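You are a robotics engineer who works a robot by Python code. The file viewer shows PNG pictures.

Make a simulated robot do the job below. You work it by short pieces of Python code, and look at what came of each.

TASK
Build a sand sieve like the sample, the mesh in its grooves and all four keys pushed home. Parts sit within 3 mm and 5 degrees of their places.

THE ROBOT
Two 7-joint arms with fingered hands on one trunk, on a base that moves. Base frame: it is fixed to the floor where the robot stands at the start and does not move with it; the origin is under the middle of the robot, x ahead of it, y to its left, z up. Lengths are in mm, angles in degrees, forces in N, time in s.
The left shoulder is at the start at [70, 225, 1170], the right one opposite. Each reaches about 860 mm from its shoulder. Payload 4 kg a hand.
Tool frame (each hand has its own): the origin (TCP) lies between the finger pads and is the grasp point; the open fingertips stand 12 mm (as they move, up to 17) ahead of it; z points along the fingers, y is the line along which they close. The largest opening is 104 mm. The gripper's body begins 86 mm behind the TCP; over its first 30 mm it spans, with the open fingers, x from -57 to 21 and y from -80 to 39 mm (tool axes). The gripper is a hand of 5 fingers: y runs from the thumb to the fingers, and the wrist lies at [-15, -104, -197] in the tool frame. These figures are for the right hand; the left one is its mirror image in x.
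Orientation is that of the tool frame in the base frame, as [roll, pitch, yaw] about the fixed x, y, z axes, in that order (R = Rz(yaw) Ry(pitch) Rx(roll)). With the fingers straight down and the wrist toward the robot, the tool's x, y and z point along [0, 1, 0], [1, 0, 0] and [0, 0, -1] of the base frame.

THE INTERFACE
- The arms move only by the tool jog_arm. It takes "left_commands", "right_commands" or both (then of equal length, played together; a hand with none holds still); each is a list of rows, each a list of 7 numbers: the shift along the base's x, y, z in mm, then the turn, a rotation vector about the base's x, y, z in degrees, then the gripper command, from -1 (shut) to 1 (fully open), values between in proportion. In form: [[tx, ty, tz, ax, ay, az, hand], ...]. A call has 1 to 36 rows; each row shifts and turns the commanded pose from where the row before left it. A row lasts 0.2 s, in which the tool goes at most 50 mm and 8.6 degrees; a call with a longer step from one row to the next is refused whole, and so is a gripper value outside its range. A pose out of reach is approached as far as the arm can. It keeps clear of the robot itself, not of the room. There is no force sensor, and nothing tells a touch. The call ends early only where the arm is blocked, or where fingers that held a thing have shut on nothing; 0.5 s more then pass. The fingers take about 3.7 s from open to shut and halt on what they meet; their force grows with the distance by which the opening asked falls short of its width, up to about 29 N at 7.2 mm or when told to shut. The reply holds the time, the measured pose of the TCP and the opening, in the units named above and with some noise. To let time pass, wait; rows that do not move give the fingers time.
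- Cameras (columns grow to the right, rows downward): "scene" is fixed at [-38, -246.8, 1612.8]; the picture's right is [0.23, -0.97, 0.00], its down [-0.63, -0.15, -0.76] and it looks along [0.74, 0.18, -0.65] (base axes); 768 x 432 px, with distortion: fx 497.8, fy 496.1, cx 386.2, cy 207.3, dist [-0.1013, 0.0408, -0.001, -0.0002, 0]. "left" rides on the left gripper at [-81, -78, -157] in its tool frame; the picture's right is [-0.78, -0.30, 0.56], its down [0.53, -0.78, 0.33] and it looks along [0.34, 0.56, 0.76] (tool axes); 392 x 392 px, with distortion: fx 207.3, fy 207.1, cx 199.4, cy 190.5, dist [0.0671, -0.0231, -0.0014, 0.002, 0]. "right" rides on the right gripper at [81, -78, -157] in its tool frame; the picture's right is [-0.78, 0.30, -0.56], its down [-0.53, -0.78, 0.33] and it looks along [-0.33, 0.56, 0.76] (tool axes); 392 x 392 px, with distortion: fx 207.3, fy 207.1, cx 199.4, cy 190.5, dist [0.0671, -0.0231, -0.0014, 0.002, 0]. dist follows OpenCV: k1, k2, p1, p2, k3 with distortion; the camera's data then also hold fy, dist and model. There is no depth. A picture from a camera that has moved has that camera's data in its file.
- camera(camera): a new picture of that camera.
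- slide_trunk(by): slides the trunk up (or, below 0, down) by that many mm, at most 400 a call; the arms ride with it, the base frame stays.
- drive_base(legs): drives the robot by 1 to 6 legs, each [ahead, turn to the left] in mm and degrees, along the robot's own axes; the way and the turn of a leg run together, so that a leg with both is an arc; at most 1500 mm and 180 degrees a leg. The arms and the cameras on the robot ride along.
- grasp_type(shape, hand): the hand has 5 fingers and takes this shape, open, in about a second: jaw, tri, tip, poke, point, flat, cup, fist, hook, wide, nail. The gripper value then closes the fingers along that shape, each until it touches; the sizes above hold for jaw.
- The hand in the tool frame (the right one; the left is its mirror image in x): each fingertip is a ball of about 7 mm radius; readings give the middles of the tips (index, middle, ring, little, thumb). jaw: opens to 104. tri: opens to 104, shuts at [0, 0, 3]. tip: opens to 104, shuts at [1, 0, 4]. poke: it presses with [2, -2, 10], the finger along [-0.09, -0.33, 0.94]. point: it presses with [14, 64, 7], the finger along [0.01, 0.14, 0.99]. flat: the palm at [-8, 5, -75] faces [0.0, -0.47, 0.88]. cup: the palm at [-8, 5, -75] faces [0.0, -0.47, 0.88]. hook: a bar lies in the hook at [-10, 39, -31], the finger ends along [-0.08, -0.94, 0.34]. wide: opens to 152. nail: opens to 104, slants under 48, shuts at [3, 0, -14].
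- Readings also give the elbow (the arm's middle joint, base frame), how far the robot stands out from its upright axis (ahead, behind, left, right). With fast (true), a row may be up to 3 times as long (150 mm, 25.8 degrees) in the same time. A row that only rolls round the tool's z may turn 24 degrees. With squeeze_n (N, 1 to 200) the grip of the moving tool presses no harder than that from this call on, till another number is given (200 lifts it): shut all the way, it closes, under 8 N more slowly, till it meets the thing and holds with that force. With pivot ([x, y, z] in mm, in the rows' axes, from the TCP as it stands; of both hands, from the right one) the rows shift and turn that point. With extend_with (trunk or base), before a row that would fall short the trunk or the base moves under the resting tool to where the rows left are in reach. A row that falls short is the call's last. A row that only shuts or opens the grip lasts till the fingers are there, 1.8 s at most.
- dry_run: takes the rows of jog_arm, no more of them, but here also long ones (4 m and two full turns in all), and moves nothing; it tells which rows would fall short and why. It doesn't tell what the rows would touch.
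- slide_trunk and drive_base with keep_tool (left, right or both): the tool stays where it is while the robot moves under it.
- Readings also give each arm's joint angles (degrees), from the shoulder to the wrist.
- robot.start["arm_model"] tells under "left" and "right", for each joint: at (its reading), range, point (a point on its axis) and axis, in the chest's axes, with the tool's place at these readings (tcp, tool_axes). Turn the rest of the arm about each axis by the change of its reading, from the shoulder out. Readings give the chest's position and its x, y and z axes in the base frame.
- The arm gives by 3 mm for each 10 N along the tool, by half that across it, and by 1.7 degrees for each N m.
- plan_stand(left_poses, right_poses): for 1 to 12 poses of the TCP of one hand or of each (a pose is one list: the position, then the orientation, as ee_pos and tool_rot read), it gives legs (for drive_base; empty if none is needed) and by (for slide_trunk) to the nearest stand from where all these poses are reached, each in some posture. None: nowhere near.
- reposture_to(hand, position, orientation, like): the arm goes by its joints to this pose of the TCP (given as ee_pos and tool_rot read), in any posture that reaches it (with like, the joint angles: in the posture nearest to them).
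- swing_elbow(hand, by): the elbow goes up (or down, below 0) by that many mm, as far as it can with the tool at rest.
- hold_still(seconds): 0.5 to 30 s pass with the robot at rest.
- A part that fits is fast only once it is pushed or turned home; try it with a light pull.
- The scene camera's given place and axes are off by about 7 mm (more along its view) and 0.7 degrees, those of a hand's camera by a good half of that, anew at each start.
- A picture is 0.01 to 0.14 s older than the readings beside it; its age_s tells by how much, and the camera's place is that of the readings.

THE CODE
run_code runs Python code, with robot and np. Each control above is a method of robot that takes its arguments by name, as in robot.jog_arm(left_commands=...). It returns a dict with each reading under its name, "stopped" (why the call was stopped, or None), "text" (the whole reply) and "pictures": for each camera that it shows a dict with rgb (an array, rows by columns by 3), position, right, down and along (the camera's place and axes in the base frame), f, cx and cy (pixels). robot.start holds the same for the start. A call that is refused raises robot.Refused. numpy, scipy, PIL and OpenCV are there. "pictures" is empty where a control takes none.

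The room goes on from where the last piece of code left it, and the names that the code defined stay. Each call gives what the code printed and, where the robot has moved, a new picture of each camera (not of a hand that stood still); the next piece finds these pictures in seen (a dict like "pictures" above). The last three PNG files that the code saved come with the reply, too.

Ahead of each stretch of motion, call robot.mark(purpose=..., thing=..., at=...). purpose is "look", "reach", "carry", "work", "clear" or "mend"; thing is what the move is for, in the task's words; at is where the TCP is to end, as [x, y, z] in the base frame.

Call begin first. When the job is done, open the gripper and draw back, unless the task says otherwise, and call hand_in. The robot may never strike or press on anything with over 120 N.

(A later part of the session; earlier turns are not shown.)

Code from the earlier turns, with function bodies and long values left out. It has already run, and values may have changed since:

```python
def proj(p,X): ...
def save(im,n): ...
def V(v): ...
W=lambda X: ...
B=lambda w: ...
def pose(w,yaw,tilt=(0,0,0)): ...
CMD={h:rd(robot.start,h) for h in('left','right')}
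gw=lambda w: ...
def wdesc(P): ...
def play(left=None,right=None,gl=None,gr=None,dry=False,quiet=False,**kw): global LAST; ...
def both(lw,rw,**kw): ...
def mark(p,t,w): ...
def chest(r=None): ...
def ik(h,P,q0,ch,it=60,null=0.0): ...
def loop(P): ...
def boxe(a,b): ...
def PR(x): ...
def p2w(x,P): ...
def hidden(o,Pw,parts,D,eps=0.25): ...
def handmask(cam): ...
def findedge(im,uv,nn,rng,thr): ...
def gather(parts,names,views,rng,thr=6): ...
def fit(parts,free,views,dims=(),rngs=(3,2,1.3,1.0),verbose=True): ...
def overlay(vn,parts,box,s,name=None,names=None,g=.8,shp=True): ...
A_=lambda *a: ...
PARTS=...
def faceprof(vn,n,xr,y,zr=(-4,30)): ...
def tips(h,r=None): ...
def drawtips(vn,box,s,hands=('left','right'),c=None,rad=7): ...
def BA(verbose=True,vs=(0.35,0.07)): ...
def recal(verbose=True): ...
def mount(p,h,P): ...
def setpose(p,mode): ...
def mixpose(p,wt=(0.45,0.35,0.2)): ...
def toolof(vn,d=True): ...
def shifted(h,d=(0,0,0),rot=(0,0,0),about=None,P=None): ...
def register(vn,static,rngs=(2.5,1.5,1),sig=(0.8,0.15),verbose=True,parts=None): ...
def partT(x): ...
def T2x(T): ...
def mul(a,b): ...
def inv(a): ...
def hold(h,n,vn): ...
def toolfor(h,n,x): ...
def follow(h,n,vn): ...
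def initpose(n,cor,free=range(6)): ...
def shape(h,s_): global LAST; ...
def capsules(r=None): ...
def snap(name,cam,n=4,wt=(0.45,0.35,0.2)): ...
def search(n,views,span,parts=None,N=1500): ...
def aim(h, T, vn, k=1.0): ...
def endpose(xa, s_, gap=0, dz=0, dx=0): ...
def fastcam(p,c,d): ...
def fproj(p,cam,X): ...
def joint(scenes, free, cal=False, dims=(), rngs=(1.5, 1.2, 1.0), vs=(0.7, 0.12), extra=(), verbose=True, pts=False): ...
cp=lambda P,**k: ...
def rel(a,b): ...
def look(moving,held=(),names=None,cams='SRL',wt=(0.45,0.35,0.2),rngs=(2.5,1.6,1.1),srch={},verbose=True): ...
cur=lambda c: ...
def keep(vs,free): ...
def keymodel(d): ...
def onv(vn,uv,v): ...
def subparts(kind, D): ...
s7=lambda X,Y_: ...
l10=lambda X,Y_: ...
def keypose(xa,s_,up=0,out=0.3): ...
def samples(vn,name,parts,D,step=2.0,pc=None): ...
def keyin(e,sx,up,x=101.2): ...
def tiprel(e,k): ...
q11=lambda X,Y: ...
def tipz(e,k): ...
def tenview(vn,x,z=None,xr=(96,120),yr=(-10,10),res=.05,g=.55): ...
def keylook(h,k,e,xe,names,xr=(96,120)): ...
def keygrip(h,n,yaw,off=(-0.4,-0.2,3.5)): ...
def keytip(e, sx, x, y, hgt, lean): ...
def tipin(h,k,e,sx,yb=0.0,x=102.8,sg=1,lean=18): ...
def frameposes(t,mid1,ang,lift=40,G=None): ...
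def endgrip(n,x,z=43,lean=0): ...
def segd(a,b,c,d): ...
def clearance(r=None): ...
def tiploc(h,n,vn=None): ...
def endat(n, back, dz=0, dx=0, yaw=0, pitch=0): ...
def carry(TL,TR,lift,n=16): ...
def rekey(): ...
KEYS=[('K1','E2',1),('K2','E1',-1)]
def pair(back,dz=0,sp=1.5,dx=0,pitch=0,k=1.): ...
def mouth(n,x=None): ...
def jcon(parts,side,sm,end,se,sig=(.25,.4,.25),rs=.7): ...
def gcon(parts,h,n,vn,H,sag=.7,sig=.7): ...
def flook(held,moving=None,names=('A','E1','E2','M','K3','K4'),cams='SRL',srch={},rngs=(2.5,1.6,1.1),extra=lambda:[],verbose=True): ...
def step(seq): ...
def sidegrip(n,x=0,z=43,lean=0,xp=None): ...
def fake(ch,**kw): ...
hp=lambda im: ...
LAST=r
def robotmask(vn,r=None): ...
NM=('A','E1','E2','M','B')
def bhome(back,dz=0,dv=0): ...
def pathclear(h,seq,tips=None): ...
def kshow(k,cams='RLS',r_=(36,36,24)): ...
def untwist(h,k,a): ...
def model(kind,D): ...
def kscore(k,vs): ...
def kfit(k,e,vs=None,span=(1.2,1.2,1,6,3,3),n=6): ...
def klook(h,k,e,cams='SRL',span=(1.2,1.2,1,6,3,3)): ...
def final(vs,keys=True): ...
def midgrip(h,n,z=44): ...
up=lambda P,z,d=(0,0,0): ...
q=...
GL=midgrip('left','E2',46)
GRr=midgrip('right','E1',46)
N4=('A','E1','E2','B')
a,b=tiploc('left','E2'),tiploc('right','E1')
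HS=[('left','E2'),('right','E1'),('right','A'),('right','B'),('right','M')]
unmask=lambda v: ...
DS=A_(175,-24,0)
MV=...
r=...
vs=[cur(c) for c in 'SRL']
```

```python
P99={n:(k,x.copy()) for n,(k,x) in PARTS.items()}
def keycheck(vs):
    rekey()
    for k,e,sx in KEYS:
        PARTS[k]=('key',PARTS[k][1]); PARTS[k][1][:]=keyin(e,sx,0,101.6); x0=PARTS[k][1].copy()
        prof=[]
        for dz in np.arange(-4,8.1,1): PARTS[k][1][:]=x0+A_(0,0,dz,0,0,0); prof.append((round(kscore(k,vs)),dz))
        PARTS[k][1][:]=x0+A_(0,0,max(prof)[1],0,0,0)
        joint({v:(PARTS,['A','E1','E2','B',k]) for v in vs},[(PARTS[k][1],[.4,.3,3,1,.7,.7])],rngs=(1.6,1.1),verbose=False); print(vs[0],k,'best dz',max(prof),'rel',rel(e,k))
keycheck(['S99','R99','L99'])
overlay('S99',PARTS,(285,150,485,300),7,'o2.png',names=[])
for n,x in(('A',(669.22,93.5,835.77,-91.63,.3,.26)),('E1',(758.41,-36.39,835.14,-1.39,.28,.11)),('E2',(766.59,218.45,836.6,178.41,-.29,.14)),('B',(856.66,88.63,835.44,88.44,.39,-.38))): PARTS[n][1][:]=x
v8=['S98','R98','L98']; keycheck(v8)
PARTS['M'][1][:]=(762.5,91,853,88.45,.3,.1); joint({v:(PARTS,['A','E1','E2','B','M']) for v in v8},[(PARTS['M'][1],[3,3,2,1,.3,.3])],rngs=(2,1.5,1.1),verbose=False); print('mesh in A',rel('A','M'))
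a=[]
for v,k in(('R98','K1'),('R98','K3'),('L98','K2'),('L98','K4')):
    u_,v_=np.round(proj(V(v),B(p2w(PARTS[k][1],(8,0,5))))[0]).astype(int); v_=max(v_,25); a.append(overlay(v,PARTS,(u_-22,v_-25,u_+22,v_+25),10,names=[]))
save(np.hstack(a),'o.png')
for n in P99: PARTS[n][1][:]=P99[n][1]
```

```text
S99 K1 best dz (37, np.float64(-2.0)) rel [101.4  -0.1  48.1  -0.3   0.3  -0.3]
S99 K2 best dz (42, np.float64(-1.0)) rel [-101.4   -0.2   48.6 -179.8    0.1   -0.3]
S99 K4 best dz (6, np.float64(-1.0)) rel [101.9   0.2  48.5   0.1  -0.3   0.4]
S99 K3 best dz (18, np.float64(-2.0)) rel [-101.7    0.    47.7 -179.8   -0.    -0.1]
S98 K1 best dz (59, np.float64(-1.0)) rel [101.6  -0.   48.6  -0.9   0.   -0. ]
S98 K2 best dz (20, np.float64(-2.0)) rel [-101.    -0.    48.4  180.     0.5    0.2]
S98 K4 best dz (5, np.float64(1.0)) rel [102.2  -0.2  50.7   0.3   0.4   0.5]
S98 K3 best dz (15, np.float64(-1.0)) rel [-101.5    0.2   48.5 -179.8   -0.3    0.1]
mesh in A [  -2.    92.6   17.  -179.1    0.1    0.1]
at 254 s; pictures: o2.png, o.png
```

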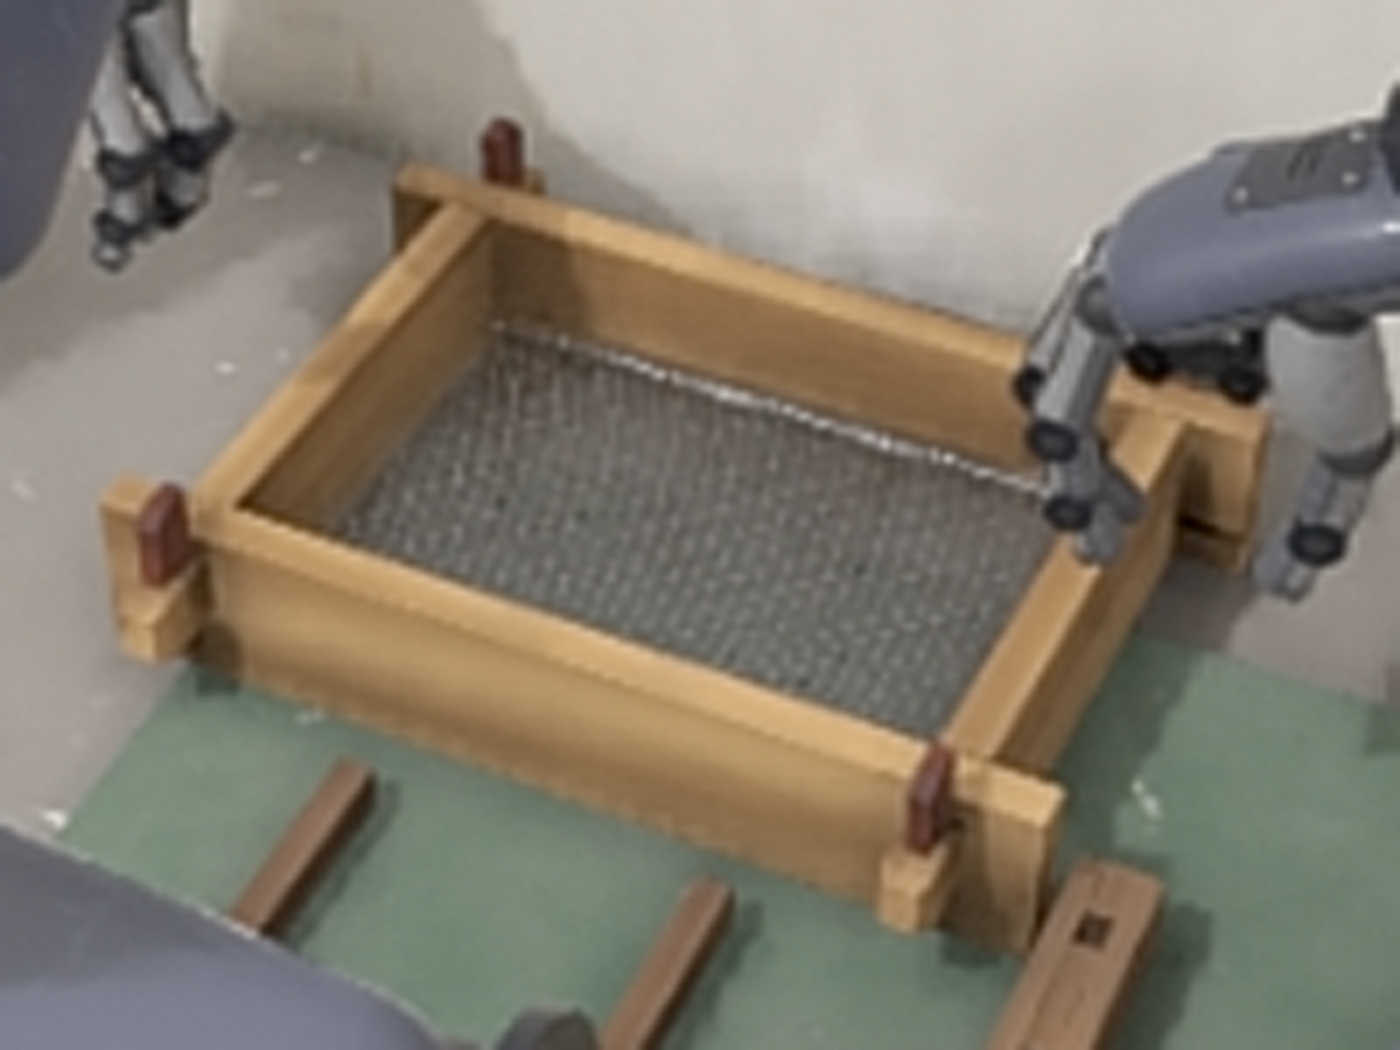

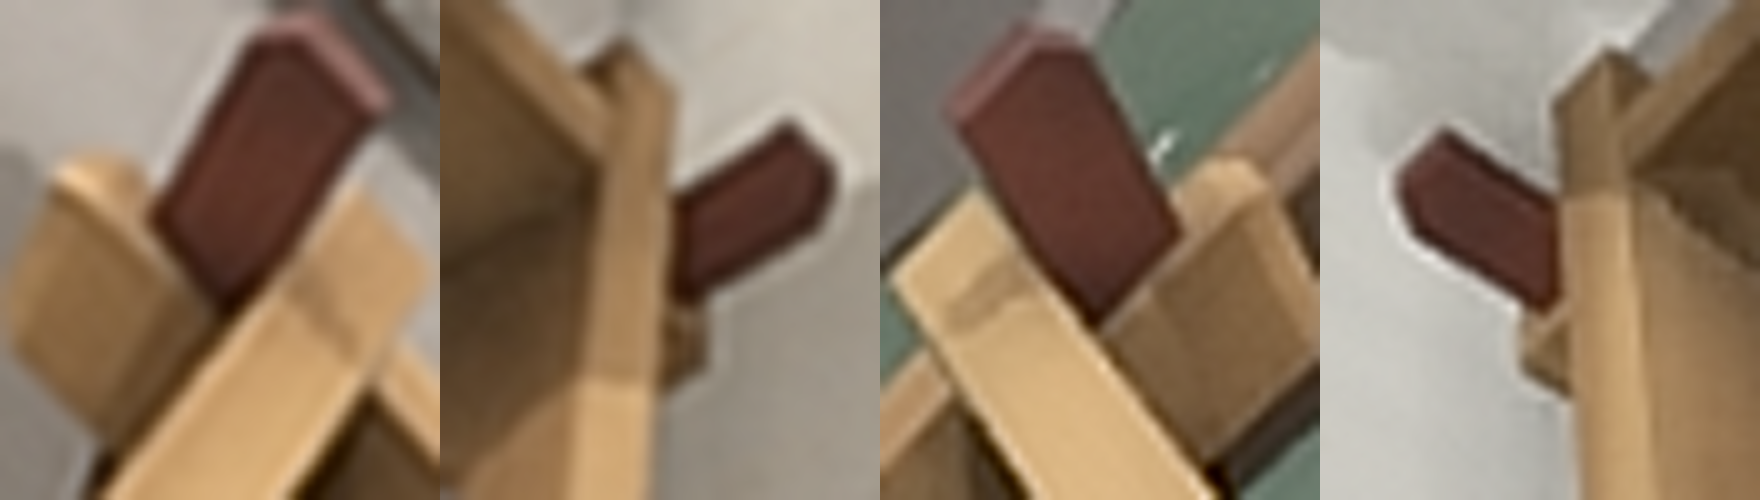

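```python
TL=shifted('left',(-95,35,35)); TR=shifted('right',(-85,-85,35)); mark('clear','sieve',W(TR[0]))
mv=both([TL],[TR],v=22)
r=play(**mv,gl=1,gr=1,dry=True)
if 'every row' in r['text']:
    r=play(**mv,gl=1,gr=1)
    flook([],moving={n:[1,1,.5,.5,.5,.5] for n in N4},names=N4,verbose=False); vs=[cur(c) for c in 'SRL']; keycheck(vs)
    overlay(cur('S'),PARTS,(285,150,485,300),7,'o2.png',names=[])
```

```text
8 every row is in reach
left fingertips at the last pose, as now bent (base frame): [[632.0, 179.0, 1010.0], [649.0, 176.0, 1011.0], [670.0, 204.0, 1070.0], [681.0, 204.0, 1076.0], [649.0, 226.0, 1012.0]]
right fingertips at the last pose, as now bent (base frame): [[561.0, -252.0, 1012.0], [579.0, -255.0, 1012.0], [589.0, -289.0, 1072.0], [599.0, -293.0, 1078.0], [561.0, -301.0, 1013.0]]
t 255.6 stopped: None
  left [ 601.2  306.7 1014.8] -91.1 [-0.01, -0.3] err [-0.4 -4.   0.5] [-0.  -0.1 -0.1] w 97.4 q [ 106   55 -105   96  133  -71  -68]
  right [ 602.9 -175.7 1015.9] 88.7 [0.1, 0.1] err [-0.7  1.9  0.8] [ 0.   0.  -0.1] w 101.2 q [104  82 -97 117 121 -68 -47]
view 100 vs predicted {'A': [0.2, 0.1, 0.2, 0.0, -0.0, -0.3], 'E1': [0.1, 0.1, 0.0, 0.0, 0.1, -0.0], 'E2': [-0.2, -0.1, 0.1, 0.0, -0.0, -0.1], 'B': [-0.1, 0.1, 0.2, -0.0, 0.0, -0.1]}
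E1 [[-0.0, -82.9, 846.6], [1.0, 86.3, 846.4]] E2 [[-0.2, -85.2, 846.9], [1.3, 84.0, 846.8]]
S100 K1 best dz (37, np.float64(-2.0)) rel [101.4  -0.1  48.3  -0.4   0.2  -0.3]
S100 K2 best dz (25, np.float64(-1.0)) rel [-101.6   -0.2   48.7 -179.6   -0.    -0.2]
S100 K4 best dz (10, np.float64(-1.0)) rel [101.7  -0.1  48.7   0.1   0.2   0.1]
S100 K3 best dz (14, np.float64(-2.0)) rel [-101.7    0.    47.5 -179.8    0.    -0.1]
at 256 s; pictures: scene, right, left, o2.png
```

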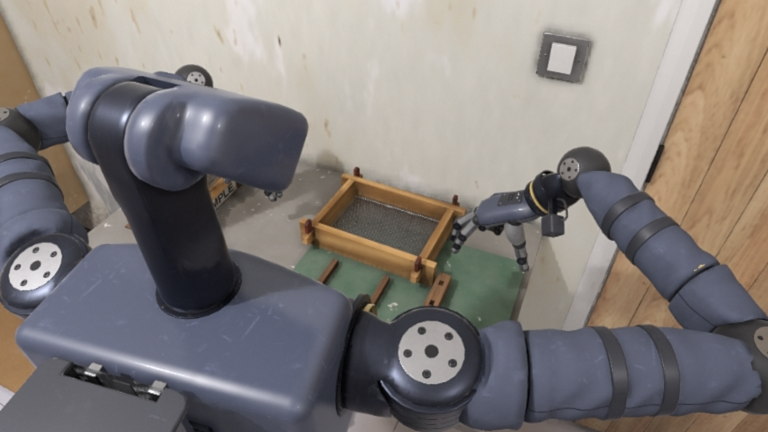

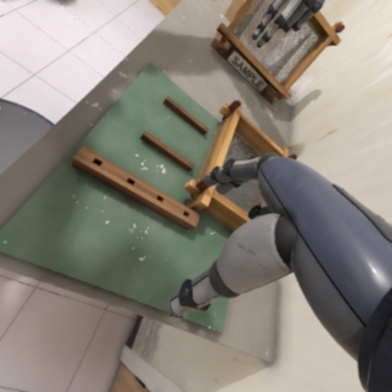

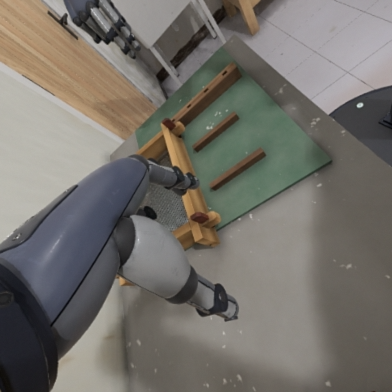

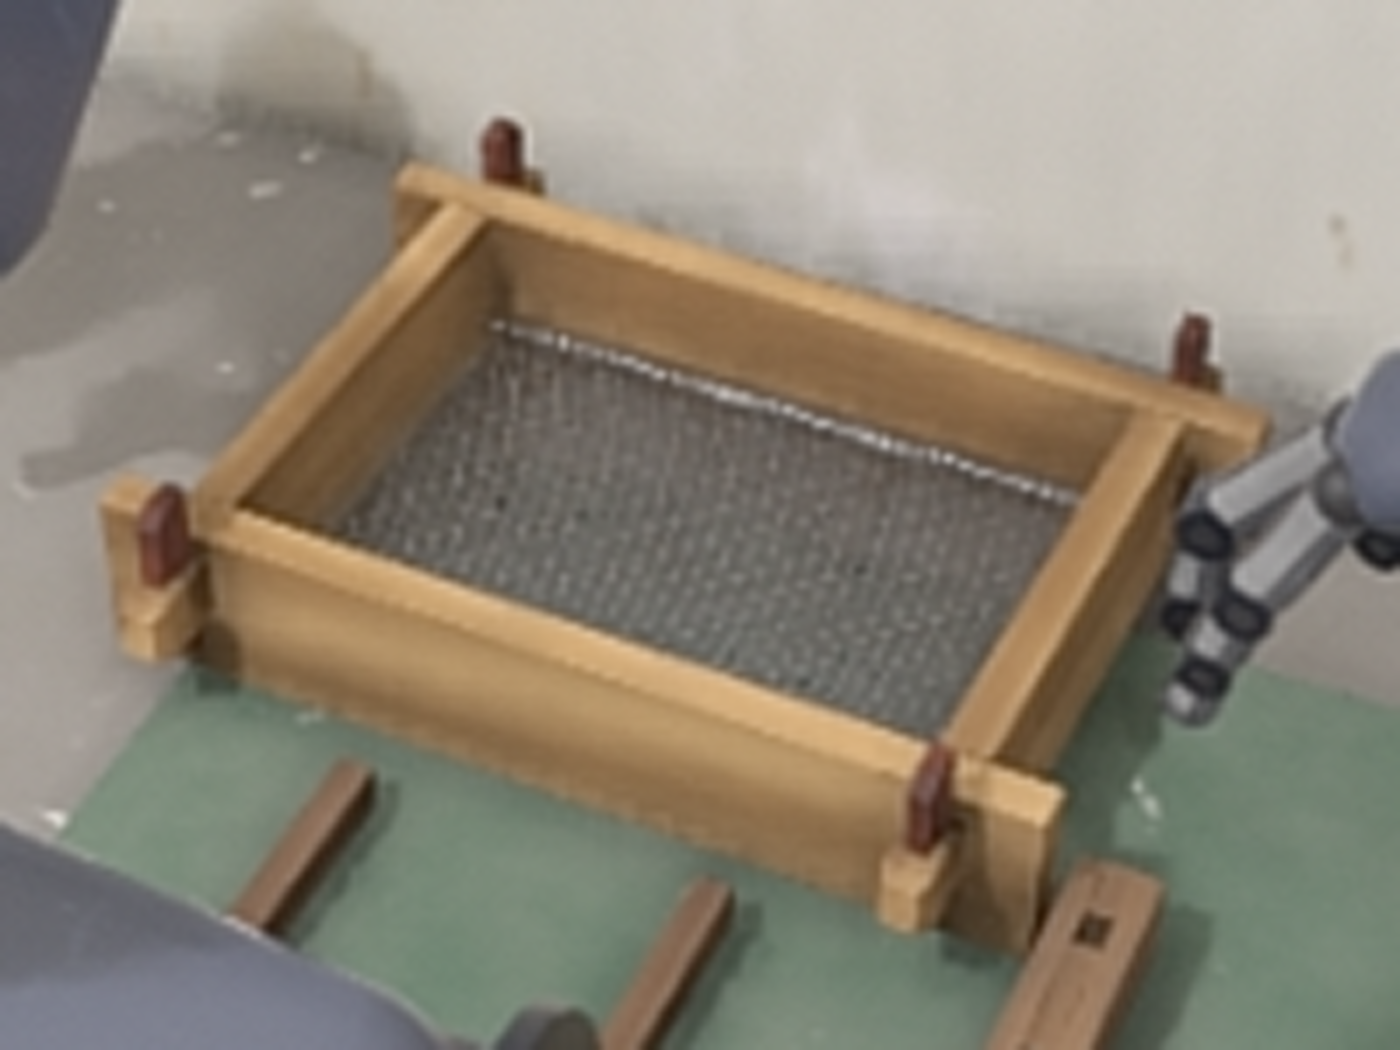

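Request:
hand_in()

```text
Handed in.
```

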